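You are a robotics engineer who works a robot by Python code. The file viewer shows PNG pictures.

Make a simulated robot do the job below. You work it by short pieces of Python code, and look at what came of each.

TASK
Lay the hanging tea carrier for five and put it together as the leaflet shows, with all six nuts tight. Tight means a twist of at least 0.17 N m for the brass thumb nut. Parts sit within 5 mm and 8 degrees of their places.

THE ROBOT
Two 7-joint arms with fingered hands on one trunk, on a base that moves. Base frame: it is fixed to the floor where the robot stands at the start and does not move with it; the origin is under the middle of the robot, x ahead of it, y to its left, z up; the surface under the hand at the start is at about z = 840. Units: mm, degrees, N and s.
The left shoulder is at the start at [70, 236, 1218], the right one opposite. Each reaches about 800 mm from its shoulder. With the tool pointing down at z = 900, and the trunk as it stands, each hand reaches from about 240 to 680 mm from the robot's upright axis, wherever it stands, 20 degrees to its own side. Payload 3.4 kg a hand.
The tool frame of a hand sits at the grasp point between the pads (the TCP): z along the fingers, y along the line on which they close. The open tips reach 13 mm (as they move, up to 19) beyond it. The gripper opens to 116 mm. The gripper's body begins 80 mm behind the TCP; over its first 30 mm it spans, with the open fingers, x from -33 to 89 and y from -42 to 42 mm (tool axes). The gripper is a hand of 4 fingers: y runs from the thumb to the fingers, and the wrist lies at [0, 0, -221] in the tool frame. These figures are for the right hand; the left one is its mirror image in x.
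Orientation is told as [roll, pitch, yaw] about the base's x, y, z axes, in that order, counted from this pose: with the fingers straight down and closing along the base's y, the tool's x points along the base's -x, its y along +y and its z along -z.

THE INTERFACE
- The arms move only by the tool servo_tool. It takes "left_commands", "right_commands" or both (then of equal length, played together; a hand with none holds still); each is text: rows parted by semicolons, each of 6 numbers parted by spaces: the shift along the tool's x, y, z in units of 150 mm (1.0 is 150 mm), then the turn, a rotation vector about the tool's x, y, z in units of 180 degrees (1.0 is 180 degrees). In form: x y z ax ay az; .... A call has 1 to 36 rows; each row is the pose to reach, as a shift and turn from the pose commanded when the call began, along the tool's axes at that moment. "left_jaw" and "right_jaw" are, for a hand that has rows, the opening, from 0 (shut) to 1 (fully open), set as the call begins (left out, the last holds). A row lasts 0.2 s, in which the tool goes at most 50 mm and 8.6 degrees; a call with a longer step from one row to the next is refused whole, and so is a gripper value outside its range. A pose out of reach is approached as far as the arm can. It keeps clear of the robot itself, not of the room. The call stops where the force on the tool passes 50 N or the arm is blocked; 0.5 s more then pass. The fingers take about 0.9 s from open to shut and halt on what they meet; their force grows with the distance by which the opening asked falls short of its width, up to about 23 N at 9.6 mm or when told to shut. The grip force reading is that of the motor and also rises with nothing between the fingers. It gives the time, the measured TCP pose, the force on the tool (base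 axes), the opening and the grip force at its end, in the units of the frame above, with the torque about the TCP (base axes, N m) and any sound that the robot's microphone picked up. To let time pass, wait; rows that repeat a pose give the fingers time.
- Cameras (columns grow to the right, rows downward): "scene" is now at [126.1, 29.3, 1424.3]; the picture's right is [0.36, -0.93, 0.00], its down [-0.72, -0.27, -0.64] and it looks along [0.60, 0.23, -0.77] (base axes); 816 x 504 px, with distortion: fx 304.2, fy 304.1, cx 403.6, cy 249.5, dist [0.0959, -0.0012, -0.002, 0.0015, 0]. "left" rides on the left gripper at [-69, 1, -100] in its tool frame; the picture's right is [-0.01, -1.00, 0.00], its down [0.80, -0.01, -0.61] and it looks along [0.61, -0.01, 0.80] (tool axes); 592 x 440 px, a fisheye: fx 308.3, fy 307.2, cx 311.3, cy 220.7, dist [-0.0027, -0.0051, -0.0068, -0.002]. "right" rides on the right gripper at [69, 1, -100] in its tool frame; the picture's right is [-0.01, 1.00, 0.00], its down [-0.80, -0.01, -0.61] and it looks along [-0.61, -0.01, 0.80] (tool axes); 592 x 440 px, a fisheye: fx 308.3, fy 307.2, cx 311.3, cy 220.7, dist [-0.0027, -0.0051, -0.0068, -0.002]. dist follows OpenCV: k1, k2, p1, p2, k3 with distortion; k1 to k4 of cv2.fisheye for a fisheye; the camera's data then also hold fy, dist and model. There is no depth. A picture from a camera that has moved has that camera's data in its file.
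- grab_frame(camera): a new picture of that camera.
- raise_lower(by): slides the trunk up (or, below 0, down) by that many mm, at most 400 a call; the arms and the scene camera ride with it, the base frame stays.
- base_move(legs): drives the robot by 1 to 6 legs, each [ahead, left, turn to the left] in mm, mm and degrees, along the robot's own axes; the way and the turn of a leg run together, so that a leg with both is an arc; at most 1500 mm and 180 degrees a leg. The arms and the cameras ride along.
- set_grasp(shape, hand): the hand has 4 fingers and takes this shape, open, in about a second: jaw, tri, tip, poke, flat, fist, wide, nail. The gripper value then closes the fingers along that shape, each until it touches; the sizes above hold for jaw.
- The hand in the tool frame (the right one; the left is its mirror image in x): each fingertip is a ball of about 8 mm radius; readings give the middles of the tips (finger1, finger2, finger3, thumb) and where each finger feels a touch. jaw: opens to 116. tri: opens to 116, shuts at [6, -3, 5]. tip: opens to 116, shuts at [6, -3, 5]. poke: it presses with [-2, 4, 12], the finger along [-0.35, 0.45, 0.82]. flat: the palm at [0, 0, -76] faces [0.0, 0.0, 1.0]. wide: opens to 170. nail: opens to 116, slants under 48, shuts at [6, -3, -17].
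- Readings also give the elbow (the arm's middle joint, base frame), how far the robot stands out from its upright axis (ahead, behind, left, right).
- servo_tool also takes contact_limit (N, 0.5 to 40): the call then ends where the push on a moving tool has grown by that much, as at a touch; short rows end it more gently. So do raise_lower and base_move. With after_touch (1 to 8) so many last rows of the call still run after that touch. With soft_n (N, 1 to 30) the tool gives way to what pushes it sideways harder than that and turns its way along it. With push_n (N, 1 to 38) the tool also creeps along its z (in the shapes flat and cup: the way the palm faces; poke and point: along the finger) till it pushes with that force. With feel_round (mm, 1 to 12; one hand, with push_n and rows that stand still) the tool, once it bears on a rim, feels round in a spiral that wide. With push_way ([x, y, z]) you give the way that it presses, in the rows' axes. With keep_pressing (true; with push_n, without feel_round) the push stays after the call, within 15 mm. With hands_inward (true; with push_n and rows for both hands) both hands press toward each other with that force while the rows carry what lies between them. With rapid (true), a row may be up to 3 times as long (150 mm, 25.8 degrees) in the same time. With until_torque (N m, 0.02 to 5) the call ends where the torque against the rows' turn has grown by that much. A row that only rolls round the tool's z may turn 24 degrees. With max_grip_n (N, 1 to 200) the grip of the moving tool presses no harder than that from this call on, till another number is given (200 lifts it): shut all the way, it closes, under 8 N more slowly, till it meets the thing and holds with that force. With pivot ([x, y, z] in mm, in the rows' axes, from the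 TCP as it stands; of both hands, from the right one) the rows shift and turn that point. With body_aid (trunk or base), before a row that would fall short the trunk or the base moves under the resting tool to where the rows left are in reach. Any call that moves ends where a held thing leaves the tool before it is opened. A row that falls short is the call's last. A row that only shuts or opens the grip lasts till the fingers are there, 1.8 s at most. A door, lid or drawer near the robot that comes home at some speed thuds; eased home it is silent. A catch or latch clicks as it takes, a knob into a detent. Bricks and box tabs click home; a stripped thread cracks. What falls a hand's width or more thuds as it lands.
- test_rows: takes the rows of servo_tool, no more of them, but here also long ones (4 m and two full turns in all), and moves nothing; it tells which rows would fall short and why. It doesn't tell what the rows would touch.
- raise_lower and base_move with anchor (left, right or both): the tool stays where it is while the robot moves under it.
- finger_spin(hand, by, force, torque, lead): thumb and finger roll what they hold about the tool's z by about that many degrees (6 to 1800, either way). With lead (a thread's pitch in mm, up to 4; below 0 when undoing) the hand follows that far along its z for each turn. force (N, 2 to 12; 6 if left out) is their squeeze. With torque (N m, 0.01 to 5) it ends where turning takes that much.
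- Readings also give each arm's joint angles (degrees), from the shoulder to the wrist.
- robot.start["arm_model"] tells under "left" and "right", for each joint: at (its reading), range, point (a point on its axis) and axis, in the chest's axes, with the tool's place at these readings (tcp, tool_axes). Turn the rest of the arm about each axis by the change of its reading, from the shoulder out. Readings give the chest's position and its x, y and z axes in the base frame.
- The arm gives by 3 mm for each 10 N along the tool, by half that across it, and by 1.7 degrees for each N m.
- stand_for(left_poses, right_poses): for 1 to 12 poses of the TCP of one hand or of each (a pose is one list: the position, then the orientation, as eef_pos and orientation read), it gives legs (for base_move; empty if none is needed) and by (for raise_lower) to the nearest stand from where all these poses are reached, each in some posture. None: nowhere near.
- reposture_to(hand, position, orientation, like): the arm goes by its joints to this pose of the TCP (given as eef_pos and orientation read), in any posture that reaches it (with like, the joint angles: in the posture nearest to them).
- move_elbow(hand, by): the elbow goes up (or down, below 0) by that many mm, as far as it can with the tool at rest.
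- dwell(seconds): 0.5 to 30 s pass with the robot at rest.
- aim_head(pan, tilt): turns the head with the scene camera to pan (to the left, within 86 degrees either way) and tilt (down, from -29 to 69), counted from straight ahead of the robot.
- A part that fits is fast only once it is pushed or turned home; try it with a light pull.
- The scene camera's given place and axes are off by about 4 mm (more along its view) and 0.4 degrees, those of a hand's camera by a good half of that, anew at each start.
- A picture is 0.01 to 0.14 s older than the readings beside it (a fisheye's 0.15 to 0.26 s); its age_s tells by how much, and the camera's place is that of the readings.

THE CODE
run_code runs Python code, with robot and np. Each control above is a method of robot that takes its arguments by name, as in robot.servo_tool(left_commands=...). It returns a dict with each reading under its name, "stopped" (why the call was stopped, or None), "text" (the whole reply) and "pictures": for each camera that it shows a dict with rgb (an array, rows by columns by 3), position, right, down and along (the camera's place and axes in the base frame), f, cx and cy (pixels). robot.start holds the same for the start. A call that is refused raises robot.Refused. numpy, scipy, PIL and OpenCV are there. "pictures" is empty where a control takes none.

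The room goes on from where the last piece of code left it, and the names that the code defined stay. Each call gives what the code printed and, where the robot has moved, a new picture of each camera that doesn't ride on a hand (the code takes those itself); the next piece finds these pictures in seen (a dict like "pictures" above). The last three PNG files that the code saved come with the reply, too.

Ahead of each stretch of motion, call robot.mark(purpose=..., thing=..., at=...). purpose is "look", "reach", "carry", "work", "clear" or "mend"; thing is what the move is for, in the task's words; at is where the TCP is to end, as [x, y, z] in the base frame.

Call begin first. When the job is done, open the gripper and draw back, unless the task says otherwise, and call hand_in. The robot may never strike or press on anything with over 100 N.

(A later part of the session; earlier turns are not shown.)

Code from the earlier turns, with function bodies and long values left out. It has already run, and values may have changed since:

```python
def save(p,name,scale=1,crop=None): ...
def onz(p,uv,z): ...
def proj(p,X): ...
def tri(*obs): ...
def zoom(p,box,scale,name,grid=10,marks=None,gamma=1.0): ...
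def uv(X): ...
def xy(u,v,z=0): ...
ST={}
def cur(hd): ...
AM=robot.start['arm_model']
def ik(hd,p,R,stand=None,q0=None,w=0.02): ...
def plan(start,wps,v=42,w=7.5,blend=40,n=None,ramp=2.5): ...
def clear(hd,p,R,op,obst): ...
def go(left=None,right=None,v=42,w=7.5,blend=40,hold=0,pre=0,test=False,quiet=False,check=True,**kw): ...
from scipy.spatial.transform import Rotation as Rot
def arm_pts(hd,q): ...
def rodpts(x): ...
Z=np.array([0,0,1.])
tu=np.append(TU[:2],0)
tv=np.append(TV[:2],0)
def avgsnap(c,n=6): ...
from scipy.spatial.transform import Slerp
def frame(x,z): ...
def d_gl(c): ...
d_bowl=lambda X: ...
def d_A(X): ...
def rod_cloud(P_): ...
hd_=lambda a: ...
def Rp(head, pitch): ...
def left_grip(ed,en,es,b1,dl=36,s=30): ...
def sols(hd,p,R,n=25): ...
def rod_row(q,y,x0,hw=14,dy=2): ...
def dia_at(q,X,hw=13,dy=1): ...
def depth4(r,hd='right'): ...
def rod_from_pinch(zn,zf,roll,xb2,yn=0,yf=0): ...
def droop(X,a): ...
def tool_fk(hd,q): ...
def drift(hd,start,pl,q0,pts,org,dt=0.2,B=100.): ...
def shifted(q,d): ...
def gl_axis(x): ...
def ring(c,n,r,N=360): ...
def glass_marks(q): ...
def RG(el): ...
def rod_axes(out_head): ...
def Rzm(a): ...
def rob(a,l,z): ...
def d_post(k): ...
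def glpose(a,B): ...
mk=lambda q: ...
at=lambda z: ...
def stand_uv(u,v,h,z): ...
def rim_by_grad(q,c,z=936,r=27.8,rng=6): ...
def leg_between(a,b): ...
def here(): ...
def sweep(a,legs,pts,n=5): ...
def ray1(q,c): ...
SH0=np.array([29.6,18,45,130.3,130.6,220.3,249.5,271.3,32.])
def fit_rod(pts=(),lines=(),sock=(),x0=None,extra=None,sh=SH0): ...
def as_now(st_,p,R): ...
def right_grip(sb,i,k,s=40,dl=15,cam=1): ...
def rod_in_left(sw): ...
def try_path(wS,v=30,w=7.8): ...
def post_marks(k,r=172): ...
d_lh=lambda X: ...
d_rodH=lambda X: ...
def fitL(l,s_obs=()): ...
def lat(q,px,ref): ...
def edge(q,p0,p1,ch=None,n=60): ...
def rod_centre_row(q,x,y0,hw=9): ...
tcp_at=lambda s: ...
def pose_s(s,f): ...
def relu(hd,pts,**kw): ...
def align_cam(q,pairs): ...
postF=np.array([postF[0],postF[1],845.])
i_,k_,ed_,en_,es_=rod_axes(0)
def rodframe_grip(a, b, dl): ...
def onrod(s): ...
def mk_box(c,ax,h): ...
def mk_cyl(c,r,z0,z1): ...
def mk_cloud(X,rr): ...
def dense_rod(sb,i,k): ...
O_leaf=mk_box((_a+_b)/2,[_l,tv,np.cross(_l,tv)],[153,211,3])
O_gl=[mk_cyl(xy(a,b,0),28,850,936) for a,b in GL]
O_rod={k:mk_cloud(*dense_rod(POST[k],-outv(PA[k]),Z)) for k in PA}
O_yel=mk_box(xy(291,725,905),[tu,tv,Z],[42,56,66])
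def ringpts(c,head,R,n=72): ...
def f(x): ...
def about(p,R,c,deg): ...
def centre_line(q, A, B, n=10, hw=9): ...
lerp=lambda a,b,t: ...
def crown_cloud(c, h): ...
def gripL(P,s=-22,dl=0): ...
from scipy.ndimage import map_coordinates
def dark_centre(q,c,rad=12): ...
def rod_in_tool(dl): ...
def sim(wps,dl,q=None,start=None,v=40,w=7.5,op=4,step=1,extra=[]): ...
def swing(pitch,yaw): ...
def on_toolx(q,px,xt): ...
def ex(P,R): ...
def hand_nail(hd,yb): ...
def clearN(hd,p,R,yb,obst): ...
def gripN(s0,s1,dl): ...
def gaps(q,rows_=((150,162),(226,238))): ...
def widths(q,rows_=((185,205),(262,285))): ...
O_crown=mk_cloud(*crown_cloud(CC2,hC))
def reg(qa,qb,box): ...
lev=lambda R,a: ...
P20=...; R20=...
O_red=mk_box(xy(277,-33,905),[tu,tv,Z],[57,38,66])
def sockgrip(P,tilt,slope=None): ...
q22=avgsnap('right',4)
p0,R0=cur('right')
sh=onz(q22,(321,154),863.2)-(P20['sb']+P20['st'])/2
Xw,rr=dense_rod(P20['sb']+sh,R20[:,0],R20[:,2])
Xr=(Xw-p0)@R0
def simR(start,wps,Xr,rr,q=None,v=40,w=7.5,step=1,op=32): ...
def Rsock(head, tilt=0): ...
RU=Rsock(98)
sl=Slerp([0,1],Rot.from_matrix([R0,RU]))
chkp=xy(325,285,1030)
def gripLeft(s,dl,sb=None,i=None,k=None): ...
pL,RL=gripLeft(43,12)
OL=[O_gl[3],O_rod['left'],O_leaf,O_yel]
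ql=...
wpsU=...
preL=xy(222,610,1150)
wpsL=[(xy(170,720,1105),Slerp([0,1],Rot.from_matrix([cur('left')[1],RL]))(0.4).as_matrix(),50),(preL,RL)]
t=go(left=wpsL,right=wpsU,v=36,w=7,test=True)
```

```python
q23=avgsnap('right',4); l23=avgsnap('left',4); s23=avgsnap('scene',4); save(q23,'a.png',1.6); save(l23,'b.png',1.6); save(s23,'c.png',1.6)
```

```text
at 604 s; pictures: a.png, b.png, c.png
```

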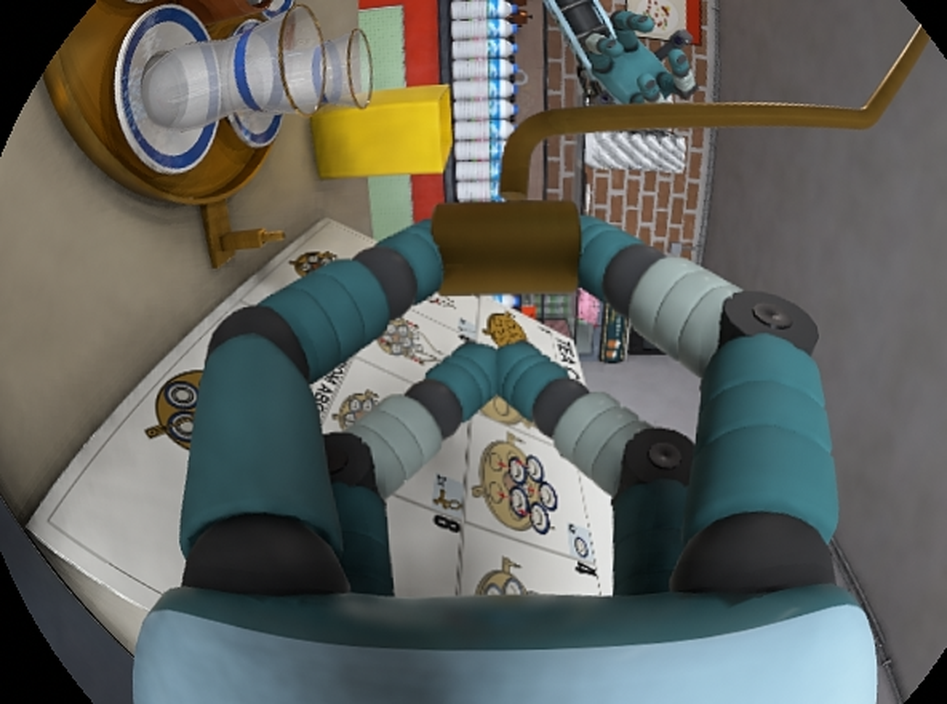

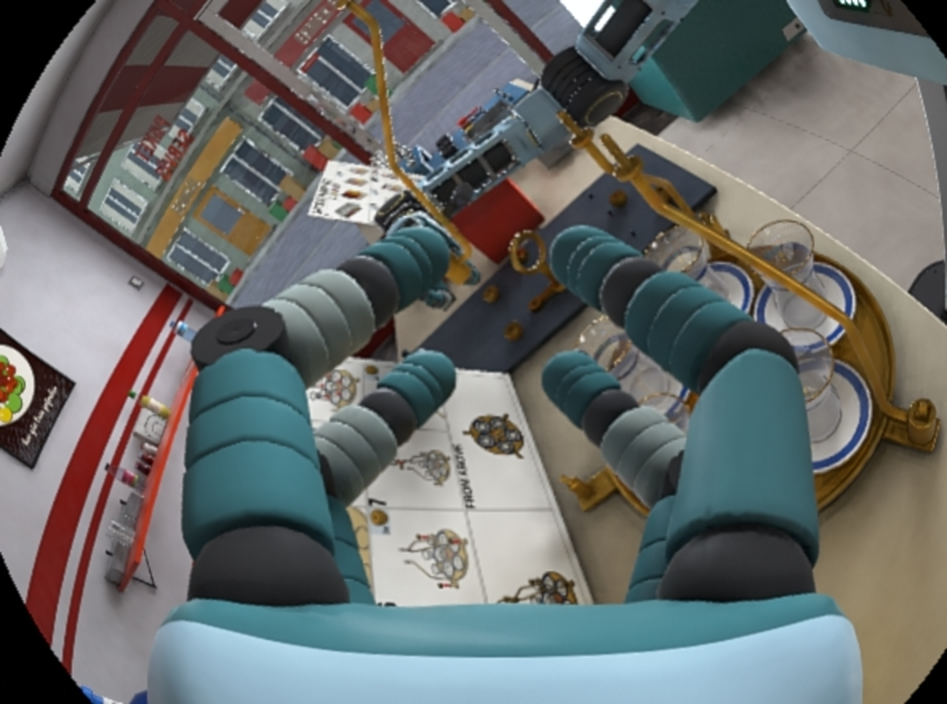

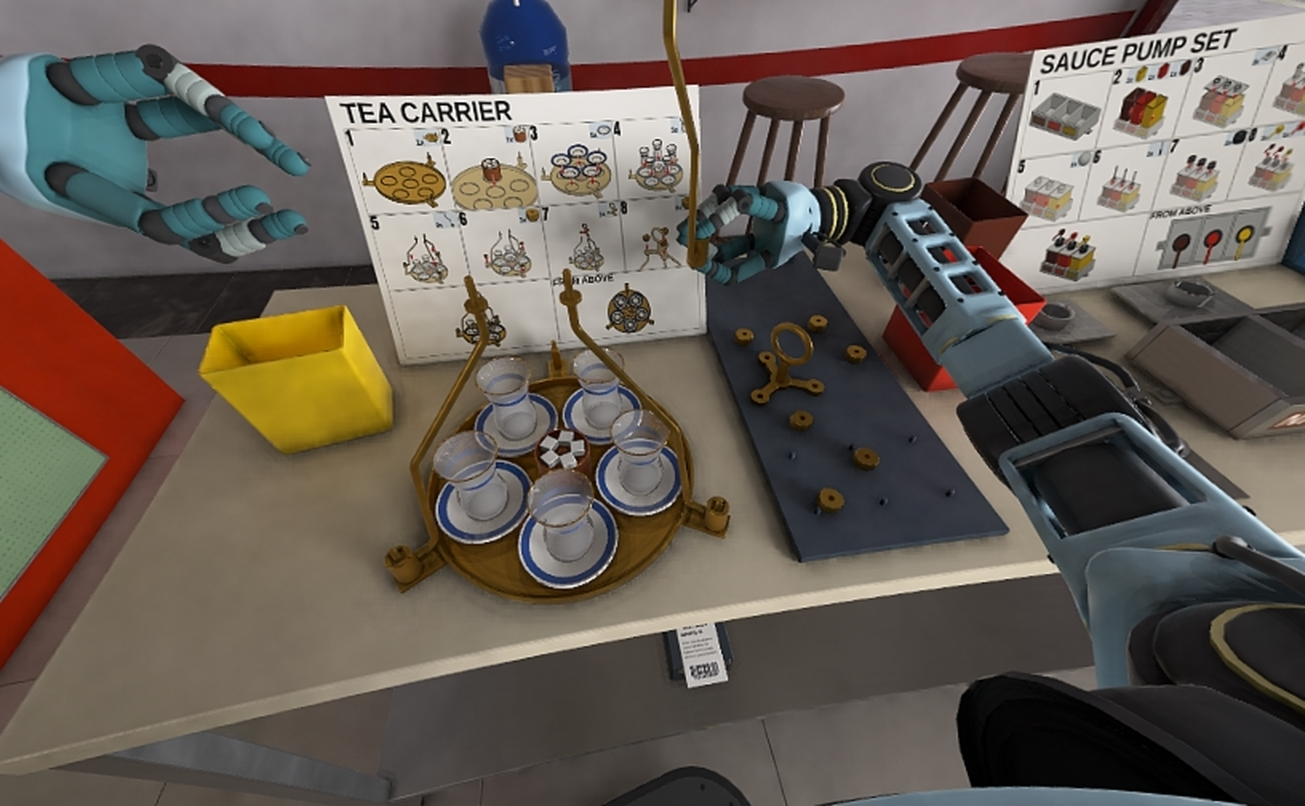

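```python
zoom(q23,(260,0,592,200),3.6,'a.png',gamma=0.7,grid=10); zoom(l23,(195,0,310,190),5.5,'b.png',gamma=0.8,grid=10); zoom(s23,(395,0,465,180),6,'c.png',gamma=0.7,grid=10)
```

```text
at 604 s; pictures: a.png, b.png, c.png
```

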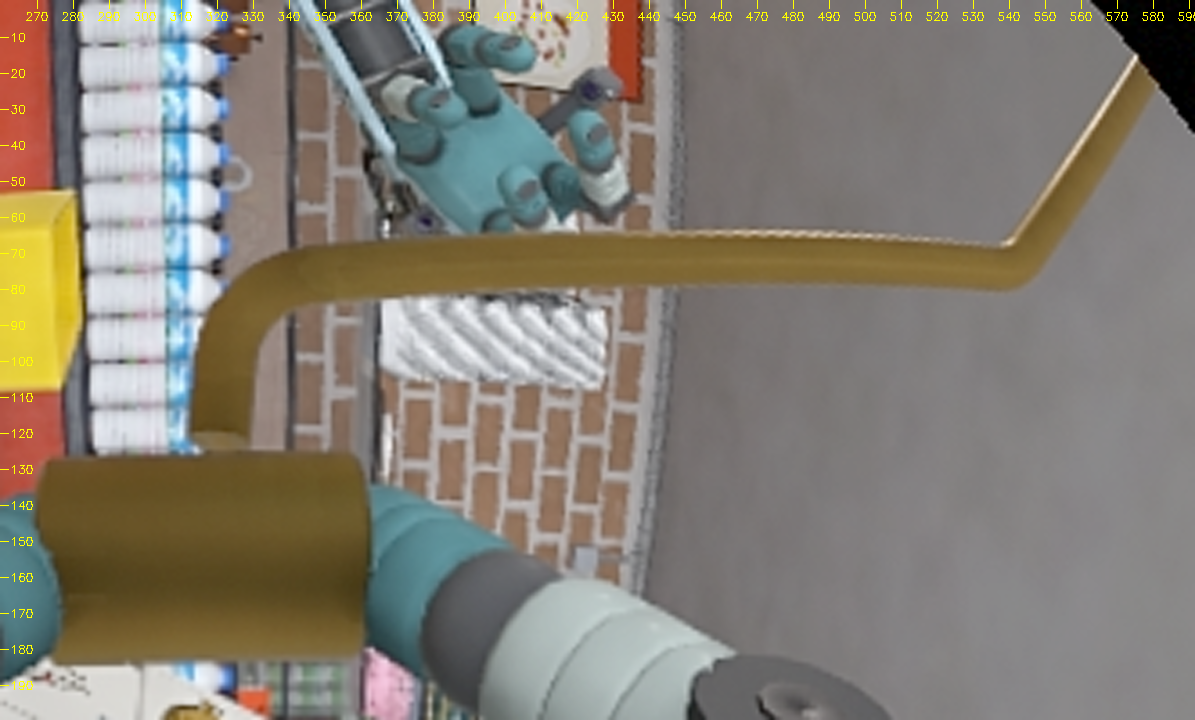

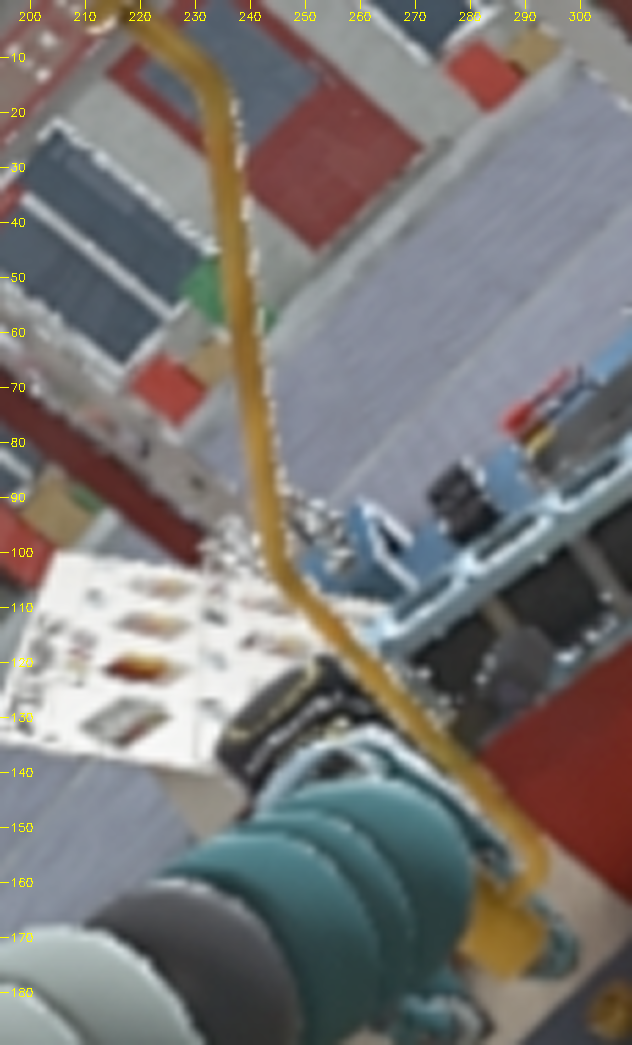

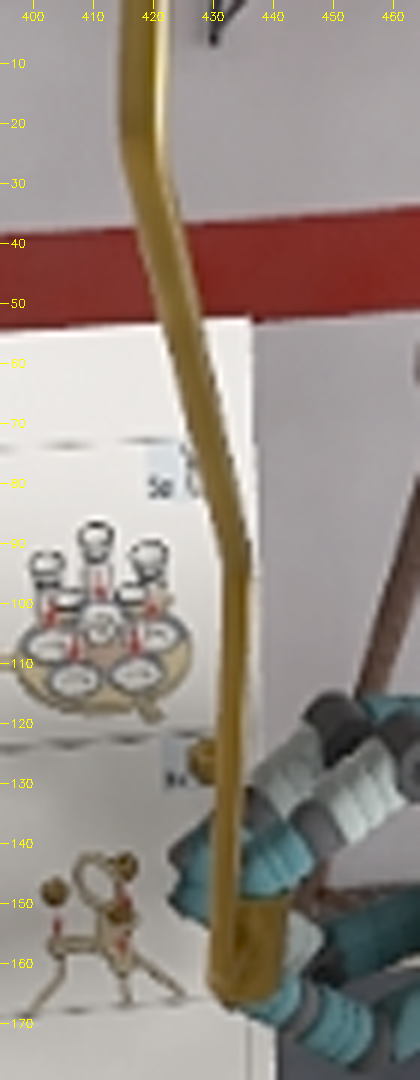

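```python
pr,Rr0=cur('right')
pts=[(q23,'b1',(541.5,73.7),0.7),(l23,'b1',(245.3,103.7),1.0),(l23,'b2',(233,14),1.0),(s23,'b1',(433.5,91.5),1.5),(s23,'b2',(418,24),1.5)]
L=[(q23,('f1','b1'),(360,74.3),0.3),(q23,('f1','b1'),(450,71.3),0.3),(q23,('b1','b2'),(572,27.5),0.5),(q23,('f0','f1'),(320.5,115),0.4),(q23,('sb','st'),(285,155),0.3),(q23,('sb','st'),(355,154),0.3),
   (l23,('f1','b1'),(275,135.5),1),(s23,('f1','b1'),(432,140),1)]
sc=pr+Rr0@np.array([18.5,1.2,3.6])
def ex(P,R): return list(((P['sb']+P['st'])/2-sc)/1.0)
i0=hd_(180); x0=np.r_[sc-16*Z,Rot.from_matrix(np.column_stack([i0,np.cross(Z,i0),Z])).as_rotvec()]
x23,P23,R23,res=fit_rod(pts,L,x0=x0,extra=ex); print(np.round(res,1))
for k in P23: print(k,np.round(uv(P23[k]),1))
T3=np.array([tu,tv,Z]); print(np.round(T3@R23,3).tolist(),'inward heading',np.degrees(np.arctan2(R23[:,0]@tv,R23[:,0]@tu)))
pm=[postF+47*Z,postF+33*Z,postF]
zoom(q23,(120,115,190,180),12,'a.png',gamma=0.7,marks=proj(q23,pm)); zoom(l23,(340,280,395,330),14,'b.png',gamma=0.7,marks=proj(l23,pm)); zoom(s23,(330,205,370,245),18,'c.png',gamma=0.7,marks=proj(s23,pm))
```

```text
[ 2.6  1.6 -1.2 -0.9 -0.4  0.6 -1.5 -0.2 -0.9 -0.5 -1.5 -0.9  0.2 -0.6  0.9 -2.5 -0.9  0.5 -0.2  1.2  1.5 -1.6 -2.3 -1.  -0.3  0.8]
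sb [ 302.9  290.1 1011.7]
st [ 302.9  290.7 1043.7]
f0 [ 302.9  290.4 1029.7]
f1 [ 276.5  303.8 1029.4]
b1 [ 262.7  312.8 1141.6]
b2 [ 186.4  353.2 1230.8]
col [ 186.4  353.7 1260. ]
tip [ 186.4  354.1 1281.8]
[[-0.892, -0.453, -0.0], [0.453, -0.891, 0.018], [-0.008, 0.016, 1.0]] inward heading 153.07632802340294
at 604 s; pictures: a.png, b.png, c.png
```

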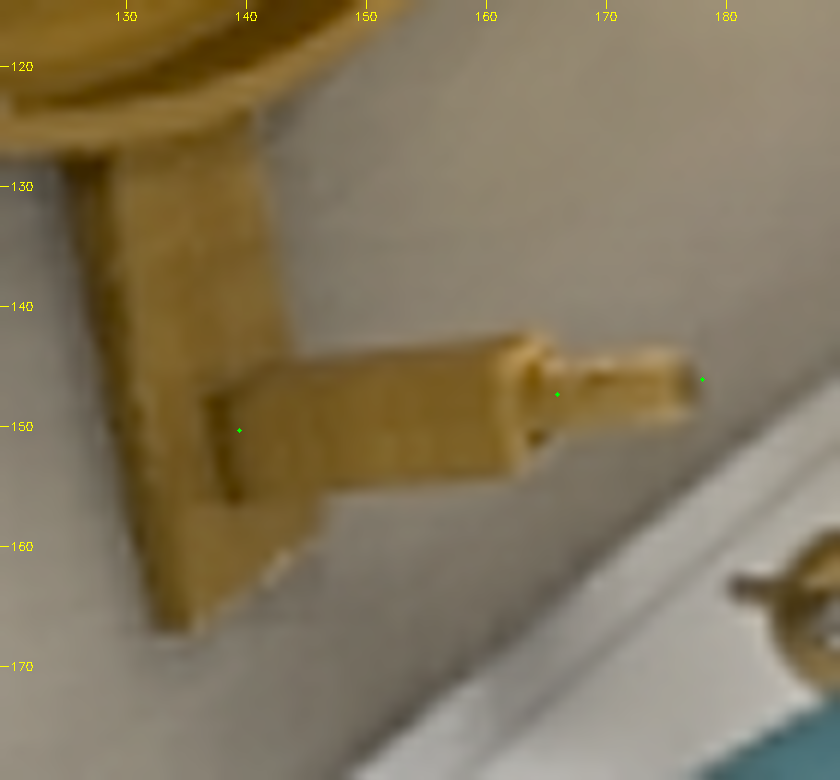

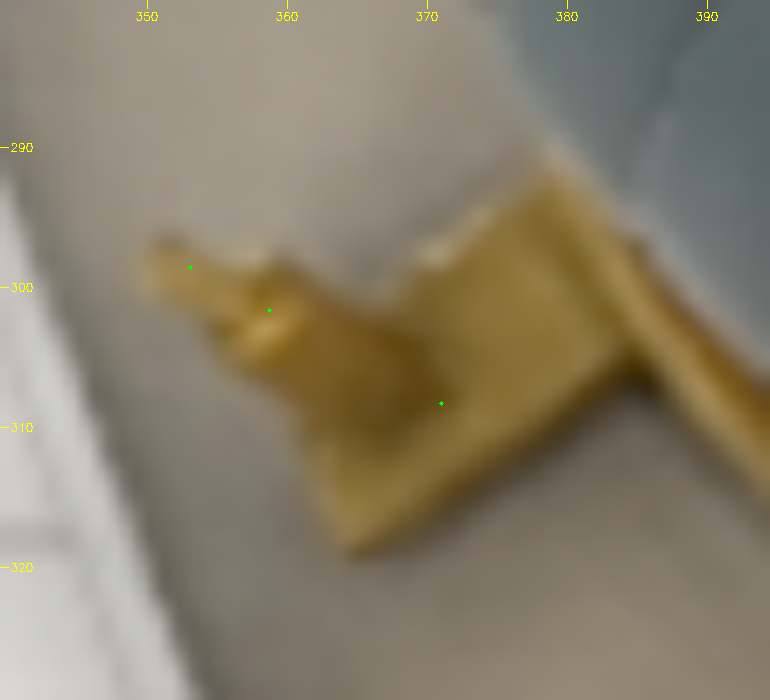

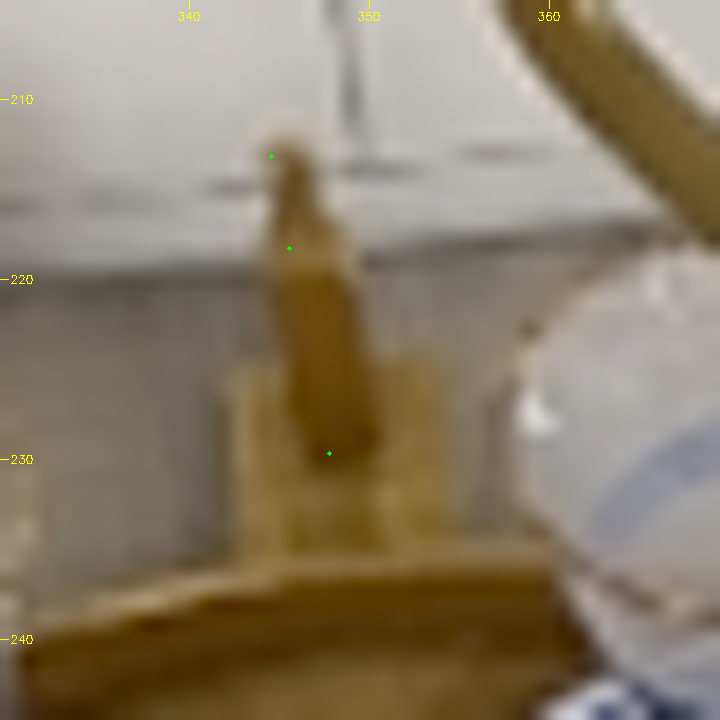

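```python
X,res=tri((q23,(177,146.6)),(l23,(351,298.3)),(s23,(345.3,213))); print('stud top',np.round(uv(X),1),res)
print(np.round(np.array(AM['right']['range'])).tolist())
Tr_p=R23.T@(pr-P23['sb']); Tr_R=R23.T@Rr0     # right tool in the rod's frame
def rodpose(u,v,z,yaw,tilt):
    i=hd_(180+yaw); Rr_=np.column_stack([i,np.cross(Z,i),Z]); Rr_=Rr_@Rot.from_euler('y',-tilt,degrees=True).as_matrix(); return xy(u,v,z),Rr_
def hands_for(sb,Rr_,s=43,dl=12):
    return (sb+Rr_@Tr_p,Rr_@Tr_R),gripLeft(s,dl,sb,Rr_[:,0],Rr_[:,2])
OR_=[O_gl[2],O_gl[3],O_gl[1],O_rod['right'],O_leaf]
res_=[]
pH,RH=gripLeft(43,10); pH=pH+54*Z
for yaw in(-8,-14,-20):
 for tilt in(0,8,16):
  for u in(230,245,260,275,290):
   for z in(985,1010,1035,1060):
    sb,Rr_=rodpose(u,463,z,yaw,tilt); (a,Ra),(b,Rb)=hands_for(sb,Rr_,43,10)
    cl=min(clear('left',b,Rb,20,[O_rod['left'],O_rod['right']]).min(),clear('right',a,Ra,42,OR_).min())
    if cl<16: continue
    qa,ea=ik('right',a,Ra,None,[60,25,-30,45,135,-97,-78]); 
    if ea>0.3 or qa[3]<32 or qa[5]<-102: continue
    qb,eb=ik('left',b,Rb,None,[76,12,-39,56,126,-90,-13])
    if eb>0.3 or qb[3]<32 or qb[5]<-102: continue
    res_.append((round(np.linalg.norm(b-pH)),yaw,tilt,u,z,int(cl),int(qa[3]),int(qa[5]),int(qb[3]),int(qb[5])))
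for x in sorted(res_)[:14]: print(x)
```

```text
stud top [341.5 461.4 892. ] [1.2 1.7 0.6]
[[-66.0, 170.0], [-23.0, 147.0], [-147.0, 147.0], [2.0, 144.0], [-164.0, 164.0], [-115.0, 115.0], [-172.0, 172.0]]
(100, -14, 0, 290, 985, 17, 37, -94, 45, -101)
(108, -14, 0, 275, 985, 16, 48, -90, 54, -98)
(128, -14, 0, 275, 1010, 33, 50, -89, 51, -99)
(129, -8, 0, 275, 1010, 26, 34, -99, 63, -90)
(129, -8, 16, 260, 1010, 19, 43, -95, 42, -96)
(132, -14, 8, 260, 1010, 23, 56, -86, 44, -100)
(132, -8, 8, 260, 1010, 24, 44, -95, 58, -91)
(134, -8, 16, 245, 1010, 20, 52, -91, 51, -92)
(136, -14, 0, 260, 1010, 27, 58, -86, 59, -96)
(137, -8, 0, 260, 1010, 28, 46, -95, 69, -88)
(139, -14, 8, 245, 1010, 23, 63, -83, 53, -97)
(139, -8, 8, 245, 1010, 23, 53, -92, 64, -89)
(140, -8, 16, 230, 1010, 17, 59, -88, 59, -90)
(145, -14, 0, 245, 1010, 22, 65, -84, 66, -94)
at 604 s; pictures: none, as the robot has not moved
```

```python
postF=np.r_[X[:2],845.]
sbH,RHo=rodpose(280,463,1005,-10,0); (a,Ra),(b,Rb)=hands_for(sbH,RHo,43,10)
Xw,rr=dense_rod(P23['sb'],R23[:,0],R23[:,2]); Xr=(Xw-pr)@Rr0
q=simR((pr,Rr0),[(a,Ra)],Xr,rr,v=36,step=2)
bpre=b-42*Rb[:,2]; print(np.round(uv(b)),np.round(uv(bpre)),np.round(clear('left',bpre,Rb,24,OL)))
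t=go(left=[(bpre,Rb)],right=[(a,Ra)],v=30,w=6,test=True)
if t['text'].startswith('every row'):
    r=go(left=[(bpre,Rb)],right=[(a,Ra)],v=30,w=6,left_jaw=22/116); print(r['right_fingertips'],r.get('right_touch'),r['left_fingertips'])
```

```text
[ 319.  315. 1025.] rod [139, 108, 114, 141, 167] hand [63, 98, 79, 62] fa [136, 46, 60] [ 54.  39. -28.  55. 136. -93. -79.] 0.0
[ 311.  379. 1022.] rod [191, 76, 84, 146, 164] hand [83, 62, 72, 127] fa [75, 93, 24] [ 58.  30. -32.  52. 134. -94. -80.] 0.0
[ 303.  443. 1020.] rod [247, 70, 77, 152, 162] hand [98, 38, 30, 197] fa [32, 146, 25] [ 63.  20. -35.  43. 132. -96. -83.] 0.0
[ 299.  468. 1019.] rod [270, 74, 84, 154, 161] hand [113, 36, 25, 226] fa [27, 171, 40] [ 67.  16. -37.  36. 131. -97. -85.] 0.0
[ 208.  480. 1167.] [ 220.  520. 1172.] [187.  64. 224. 172.]
9 rows: every row is in reach
left fingertips at the last pose, as now bent (base frame): [[473.0, 584.0, 1199.0], [499.0, 583.0, 1171.0], [471.0, 591.0, 1144.0], [446.0, 591.0, 1172.0]]
right fingertips at the last pose, as now bent (base frame): [[540.0, 547.0, 1038.0], [572.0, 568.0, 1023.0], [572.0, 568.0, 1013.0], [541.0, 547.0, 1005.0]]
left pos [472.8, 593.3, 1172.8] rpy [80.2, -46.4, 178.4] F [0.1, 0.0, -0.3] T [0.0, 0.0, 0.01] w 21.9 gf 0.0 q [80, 14, -40, 51, 135, -98, -16]
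right pos [557.2, 553.4, 1019.5] rpy [90.9, 0.0, 33.0] F [0.7, 0.1, -1.5] T [0.05, -0.09, -0.02] w 11.6 gf 15.8 q [65, 17, -36, 40, 131, -96, -83]
  t 607.5 chest z 1097.2 ['right_touch: [[18.2, 16.1, 4.7], -, -, [18.6, -13.9, 3.7]]']
[[18.7, 16.4, 3.1], [-19.6, 2.5, 3.9], [-18.9, -7.0, 3.9], [17.8, -14.9, 3.5]] [[18.2, 16.1, 4.7], None, None, [18.6, -13.9, 3.7]] [[-18.6, 19.1, 5.5], [19.3, 19.0, 3.4], [18.4, -19.2, 5.7], [-19.4, -19.1, 4.7]]
at 608 s; pictures: scene
```

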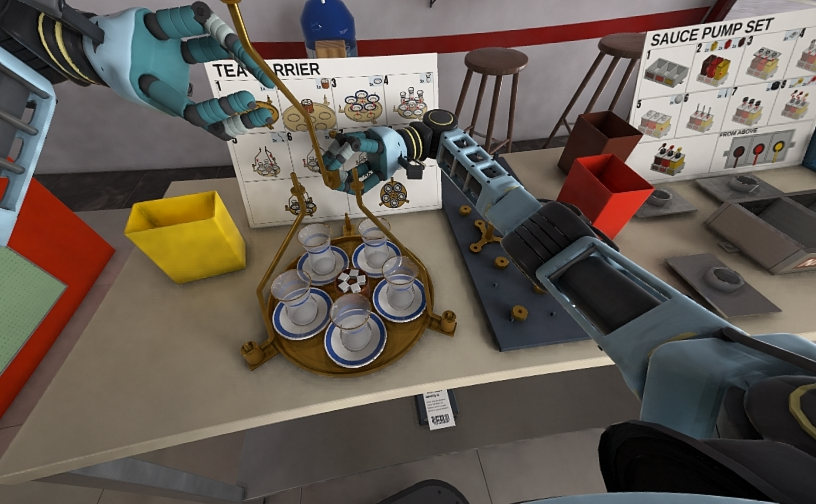

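```python
q24=avgsnap('right',4); l24=avgsnap('left',4); s24=avgsnap('scene',4)
pr2,Rr2=cur('right'); Rn=Rr2@Tr_R.T; sbn=pr2-Rn@Tr_p; P24,_=rodpts(np.r_[sbn,Rot.from_matrix(Rn).as_rotvec(),SH0])
Xc=rod_cloud(P24)[0]
zoom(q24,(0,0,592,440),1.8,'a.png',grid=20,marks=proj(q24,Xc),gamma=0.8); zoom(l24,(0,0,592,440),1.8,'b.png',grid=20,marks=proj(l24,Xc),gamma=0.8); zoom(s24,(150,0,560,330),2.6,'c.png',grid=20,marks=proj(s24,Xc),gamma=0.8)
```

```text
at 608 s; pictures: a.png, b.png, c.png
```

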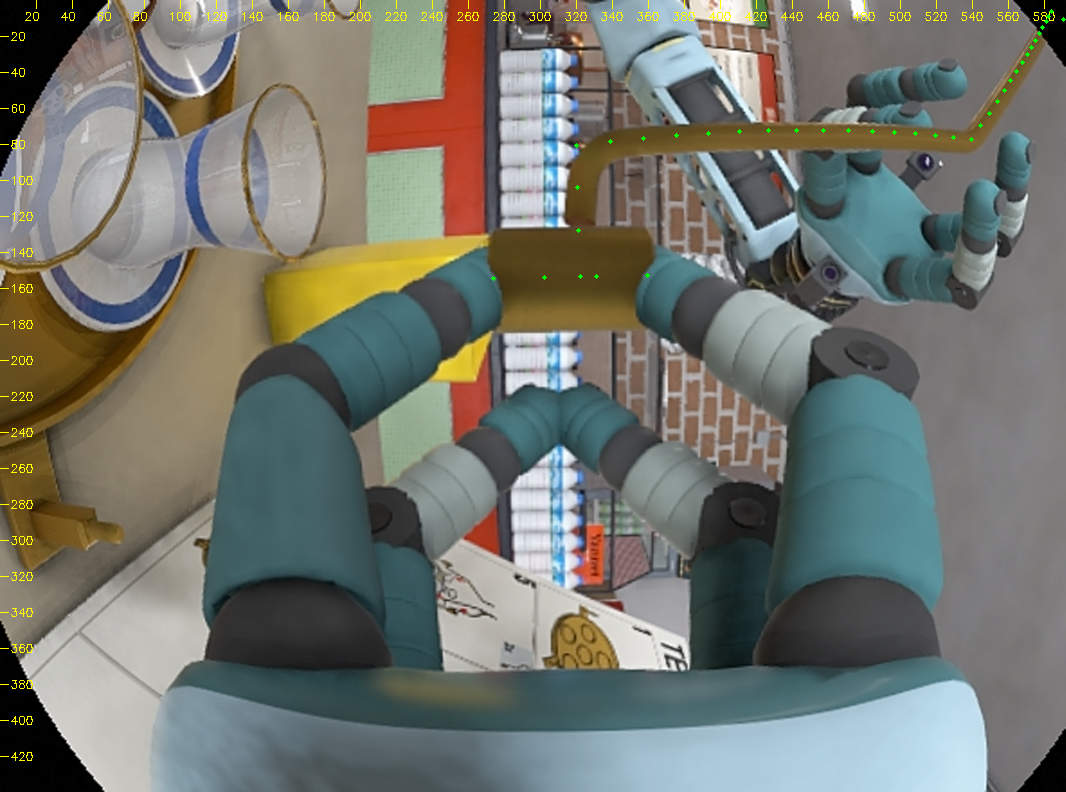

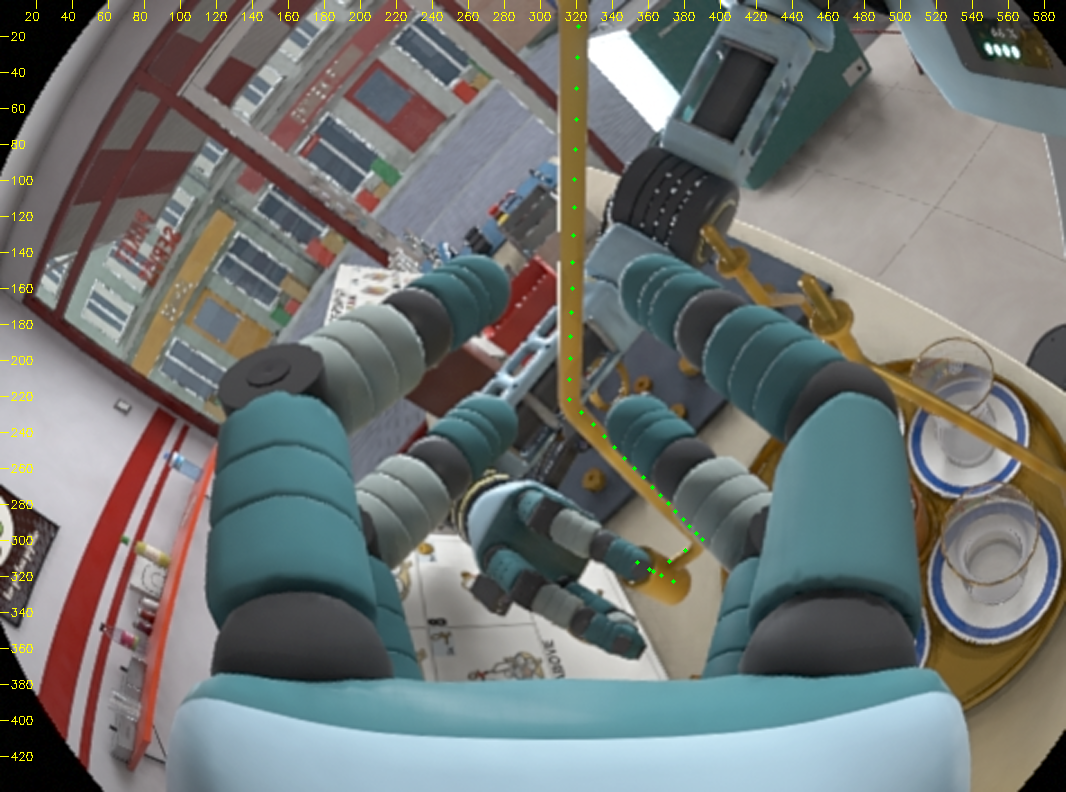

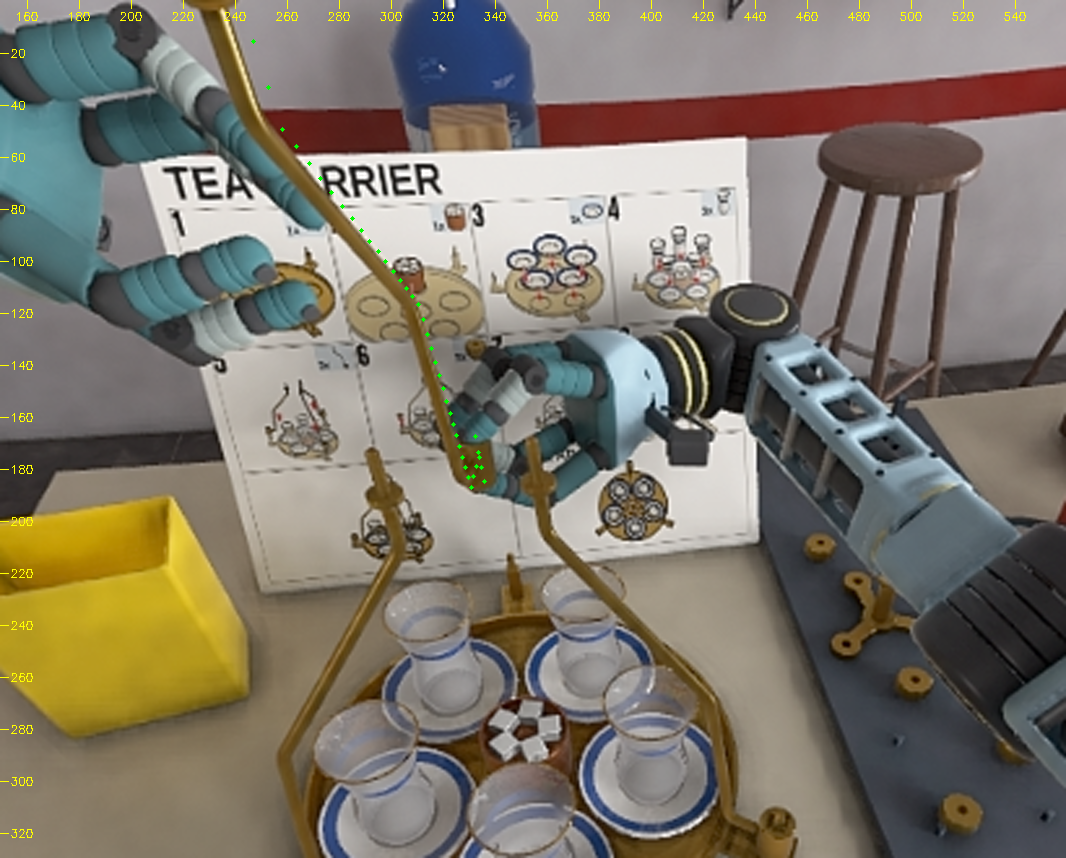

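```python
pl_,Rl=cur('left'); TL=pl_+np.array([[-19,19,4.6],[19,19,4.6],[19,-19,4.6],[-19,-19,4.6]])@Rl.T
zoom(s24,(215,20,345,200),6,'a.png',marks=proj(s24,TL),gamma=0.8); zoom(q24,(470,0,592,140),7.5,'b.png',marks=proj(q24,TL),gamma=0.8); zoom(l24,(270,130,410,345),5,'c.png',marks=proj(l24,TL),gamma=0.8)
```

```text
at 608 s; pictures: a.png, b.png, c.png
```

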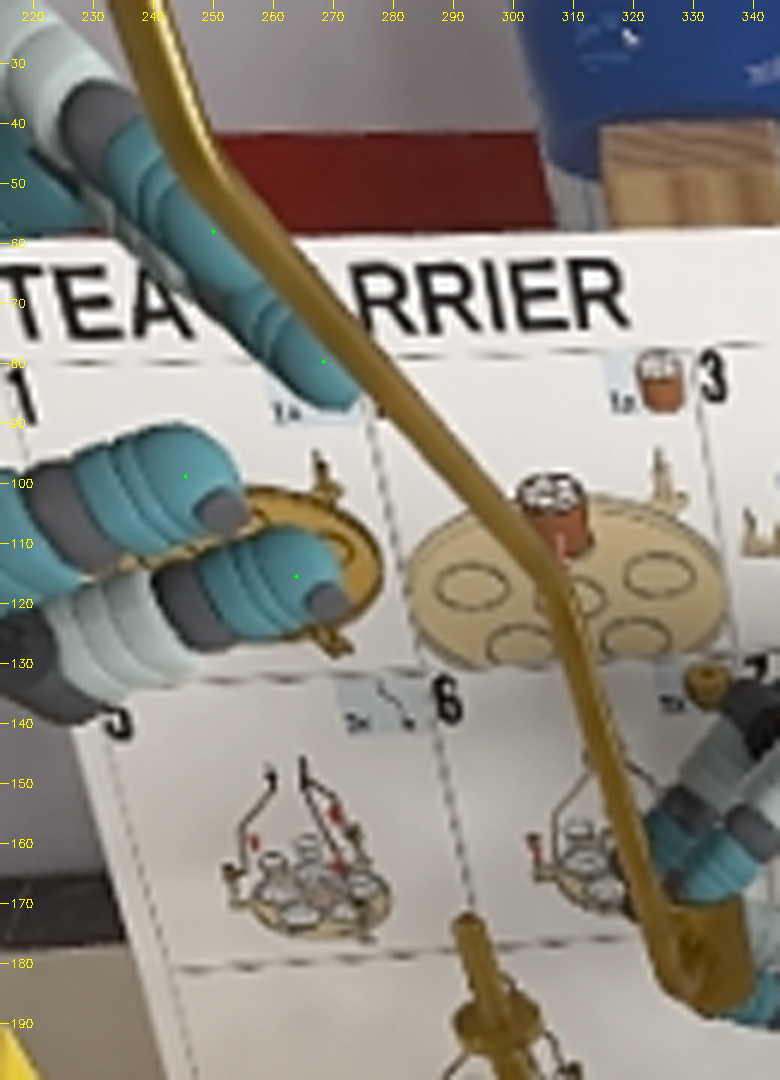

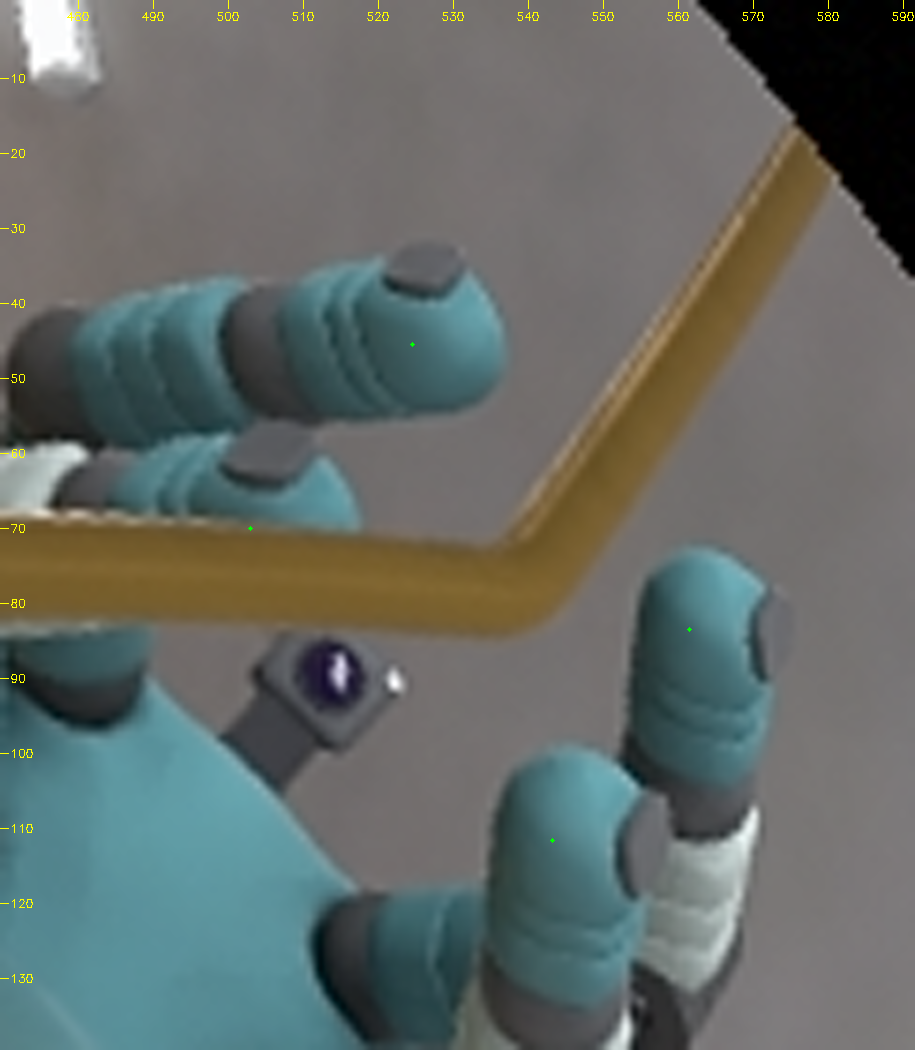

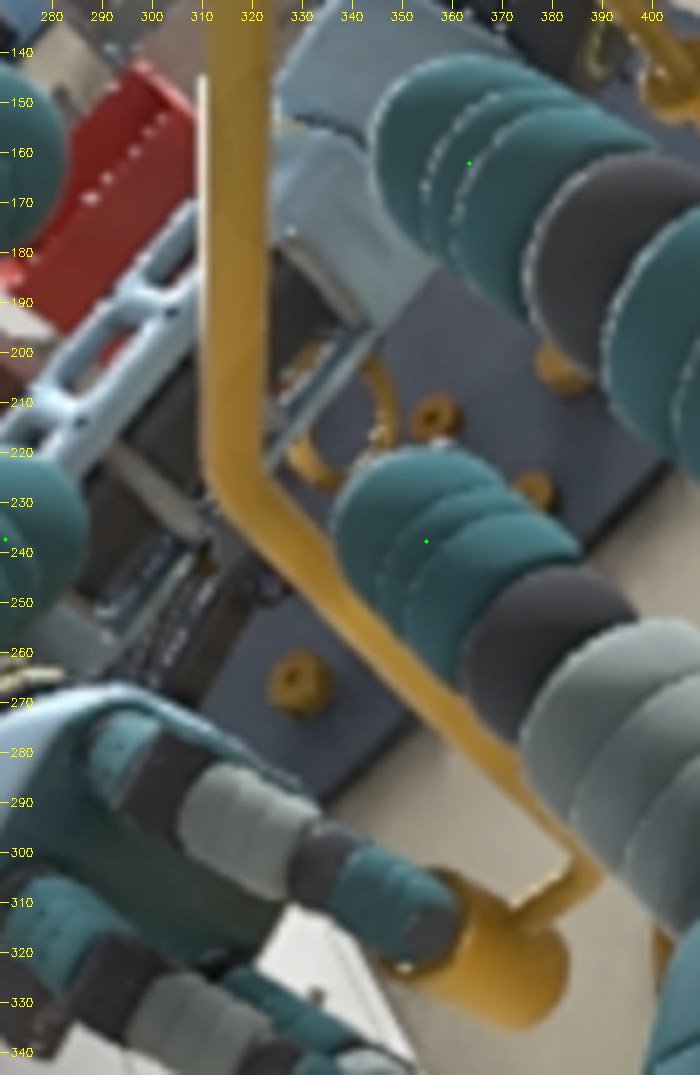

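```python
def cl2(q,A,B,n=5,hw=9,ch='y'):
    """centre of the brass rod along the projected segment, by yellowness"""
    im=np.asarray(q['rgb']).astype(np.float32); g=(np.minimum(im[...,0],im[...,1]*1.3)-im[...,2])/(im.sum(2)+60); out=[]
    for t in np.linspace(0,1,n):
        X_=A+(B-A)*t; a=proj(q,X_)[0]; d=proj(q,X_+(B-A)*0.01)[0]-a; d/=np.linalg.norm(d); nn=np.array([-d[1],d[0]])
        s=np.arange(-hw,hw+.01,0.1); v=np.mean([map_coordinates(g,[a[1]+s*nn[1]+k*d[1],a[0]+s*nn[0]+k*d[0]],order=1) for k in(-1,0,1)],0)
        hi=v.max(); j=int(v.argmax()); l_,r_=v[:10].mean(),v[-10:].mean(); a0=j; b0=j
        while a0>0 and v[a0]>(hi*0.85+l_)/2: a0-=1
        while b0<len(v)-1 and v[b0]>(hi*0.85+r_)/2: b0+=1
        if a0==0 or b0==len(v)-1: continue
        out.append((a+nn*(s[a0]+s[b0])/2,(s[b0]-s[a0])*np.linalg.norm(X_-q['position'])/q['f']))
    return out
pts=[(q24,'b1',(539,78.3),0.7),(l24,'b1',(316,225.5),0.7),(s24,'b1',(306.5,116),1.0),(s24,'b2',(247.5,46.5),1.0)]
L=[(q24,('f1','b1'),(480,75.5),0.4),(q24,('b1','b2'),(573,26.5),0.6),(q24,('sb','st'),(285,155.3),0.4),(q24,('sb','st'),(355,154.7),0.4),
   (l24,('b1','b2'),(317.5,140),0.3),(l24,('b1','b2'),(316.5,205),0.3),(l24,('b1','b2'),(318.3,40),0.3),(l24,('f1','b1'),(358,271.5),0.5),
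   (s24,('b1','b2'),(290,96.8),0.4),(s24,('b1','b2'),(263.5,66),0.4),(s24,('f1','b1'),(316.8,150),0.5)]
sc=pr2+Rr2@np.array([18.5,0.8,3.6])
x24,P24,R24,res=fit_rod(pts,L,x0=np.r_[sbn,Rot.from_matrix(Rn).as_rotvec()],extra=lambda P,R:list(((P['sb']+P['st'])/2-sc)/1.5)); print(np.round(res,1))
print(np.round(T3@R24,3).tolist(),np.degrees(np.arctan2(R24[:,0]@tv,R24[:,0]@tu)))
b,Rb=gripLeft(43,8,P24['sb'],R24[:,0],R24[:,2]); print(np.round(Rl.T@(b-pl_),1),np.round(np.degrees(Rot.from_matrix(Rl.T@Rb).as_rotvec()),1))
ql,e=ik('left',b,Rb); print(np.round(ql),e,np.round(clear('left',b,Rb,22,OL)))
pz,Rz=gripLeft(43,8); ql,e=ik('left',pz,Rz,None,ql); A=arm_pts('left',ql); print('seat',np.round(ql),np.round(clear('left',pz,Rz,22,OL)),int(O_yel(np.linspace(A[3],A[5],16)).min()-45))
```

```text
[ 1.2  2.2 -1.6  0.3 -0.2  0.4  0.4 -1.6 -0.2 -0.3  1.   0.5 -1.8  1.6  0.3  1.1  0.3  1.2 -1.5 -1.7 -1.8 -0.3 -0.2 -0.7  1.6  0.7]
[[-0.955, -0.297, -0.008], [0.297, -0.954, -0.045], [0.006, -0.045, 0.999]] 162.71262704138118
[-0.3 -1.6 36.2] [ 5.4 -3.3  0.3]
[  83.    8.  -41.   46.  135. -102.  -18.] 0.004230727576316848 [182.  48. 210. 181.]
seat [ 63.  11. -44.  52. 127. -82. -32.] [ 19.  86. 120.  10.] 7
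at 608 s; pictures: none, as the robot has not moved
```

```python
b,Rb=gripLeft(43,12,P24['sb'],R24[:,0],R24[:,2]); ql,e=ik('left',b,Rb); print(np.round(ql),e)
robot.mark(purpose='reach',thing='third rod (hand-over to the left hand)',at=[float(v) for v in b])
r=go(left=[(b-0.3*Rb[:,2],Rb)],v=12,w=3,left_jaw=16/116); print(r['left_fingertips'])
```

```text
[  87.    4.  -43.   37.  134. -108.  -21.] 0.013271180664452716
left pos [464.9, 558.7, 1167.1] rpy [74.1, -46.8, 173.5] F [0.6, 0.6, -0.3] T [0.01, -0.01, 0.02] w 16.3 gf 0.1 q [87, 4, -42, 37, 133, -108, -20]
  t 609.9 chest z 1097.2 ['right_touch: [[18.5, 15.5, 3.9], -, -, [19.1, -14.1, 4.0]]']
[[-18.6, 15.8, 4.5], [18.8, 16.0, 4.3], [19.7, -16.7, 4.2], [-18.1, -15.6, 4.5]]
at 610 s; pictures: scene
```

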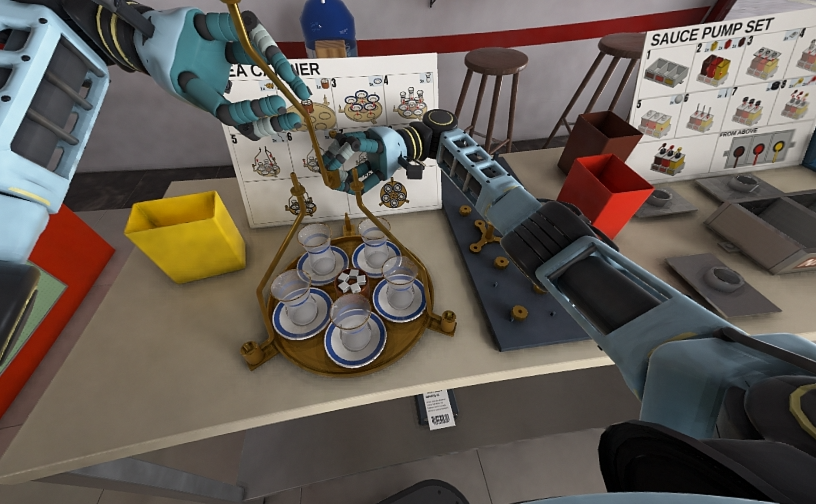

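```python
q25=avgsnap('right',4); l25=avgsnap('left',4); s25=avgsnap('scene',6)
pl_,Rl=cur('left'); TL=pl_+np.array([[-19,16,4.6],[19,16,4.6],[19,-16,4.6],[-19,-16,4.6]])@Rl.T; Xc=rod_cloud(P24)[0]
zoom(s25,(235,30,345,200),6.5,'a.png',marks=proj(s25,np.vstack([TL,Xc])),gamma=0.8); zoom(l25,(260,100,420,380),4,'b.png',marks=proj(l25,np.vstack([TL,Xc])),gamma=0.8)
```

```text
at 610 s; pictures: a.png, b.png
```

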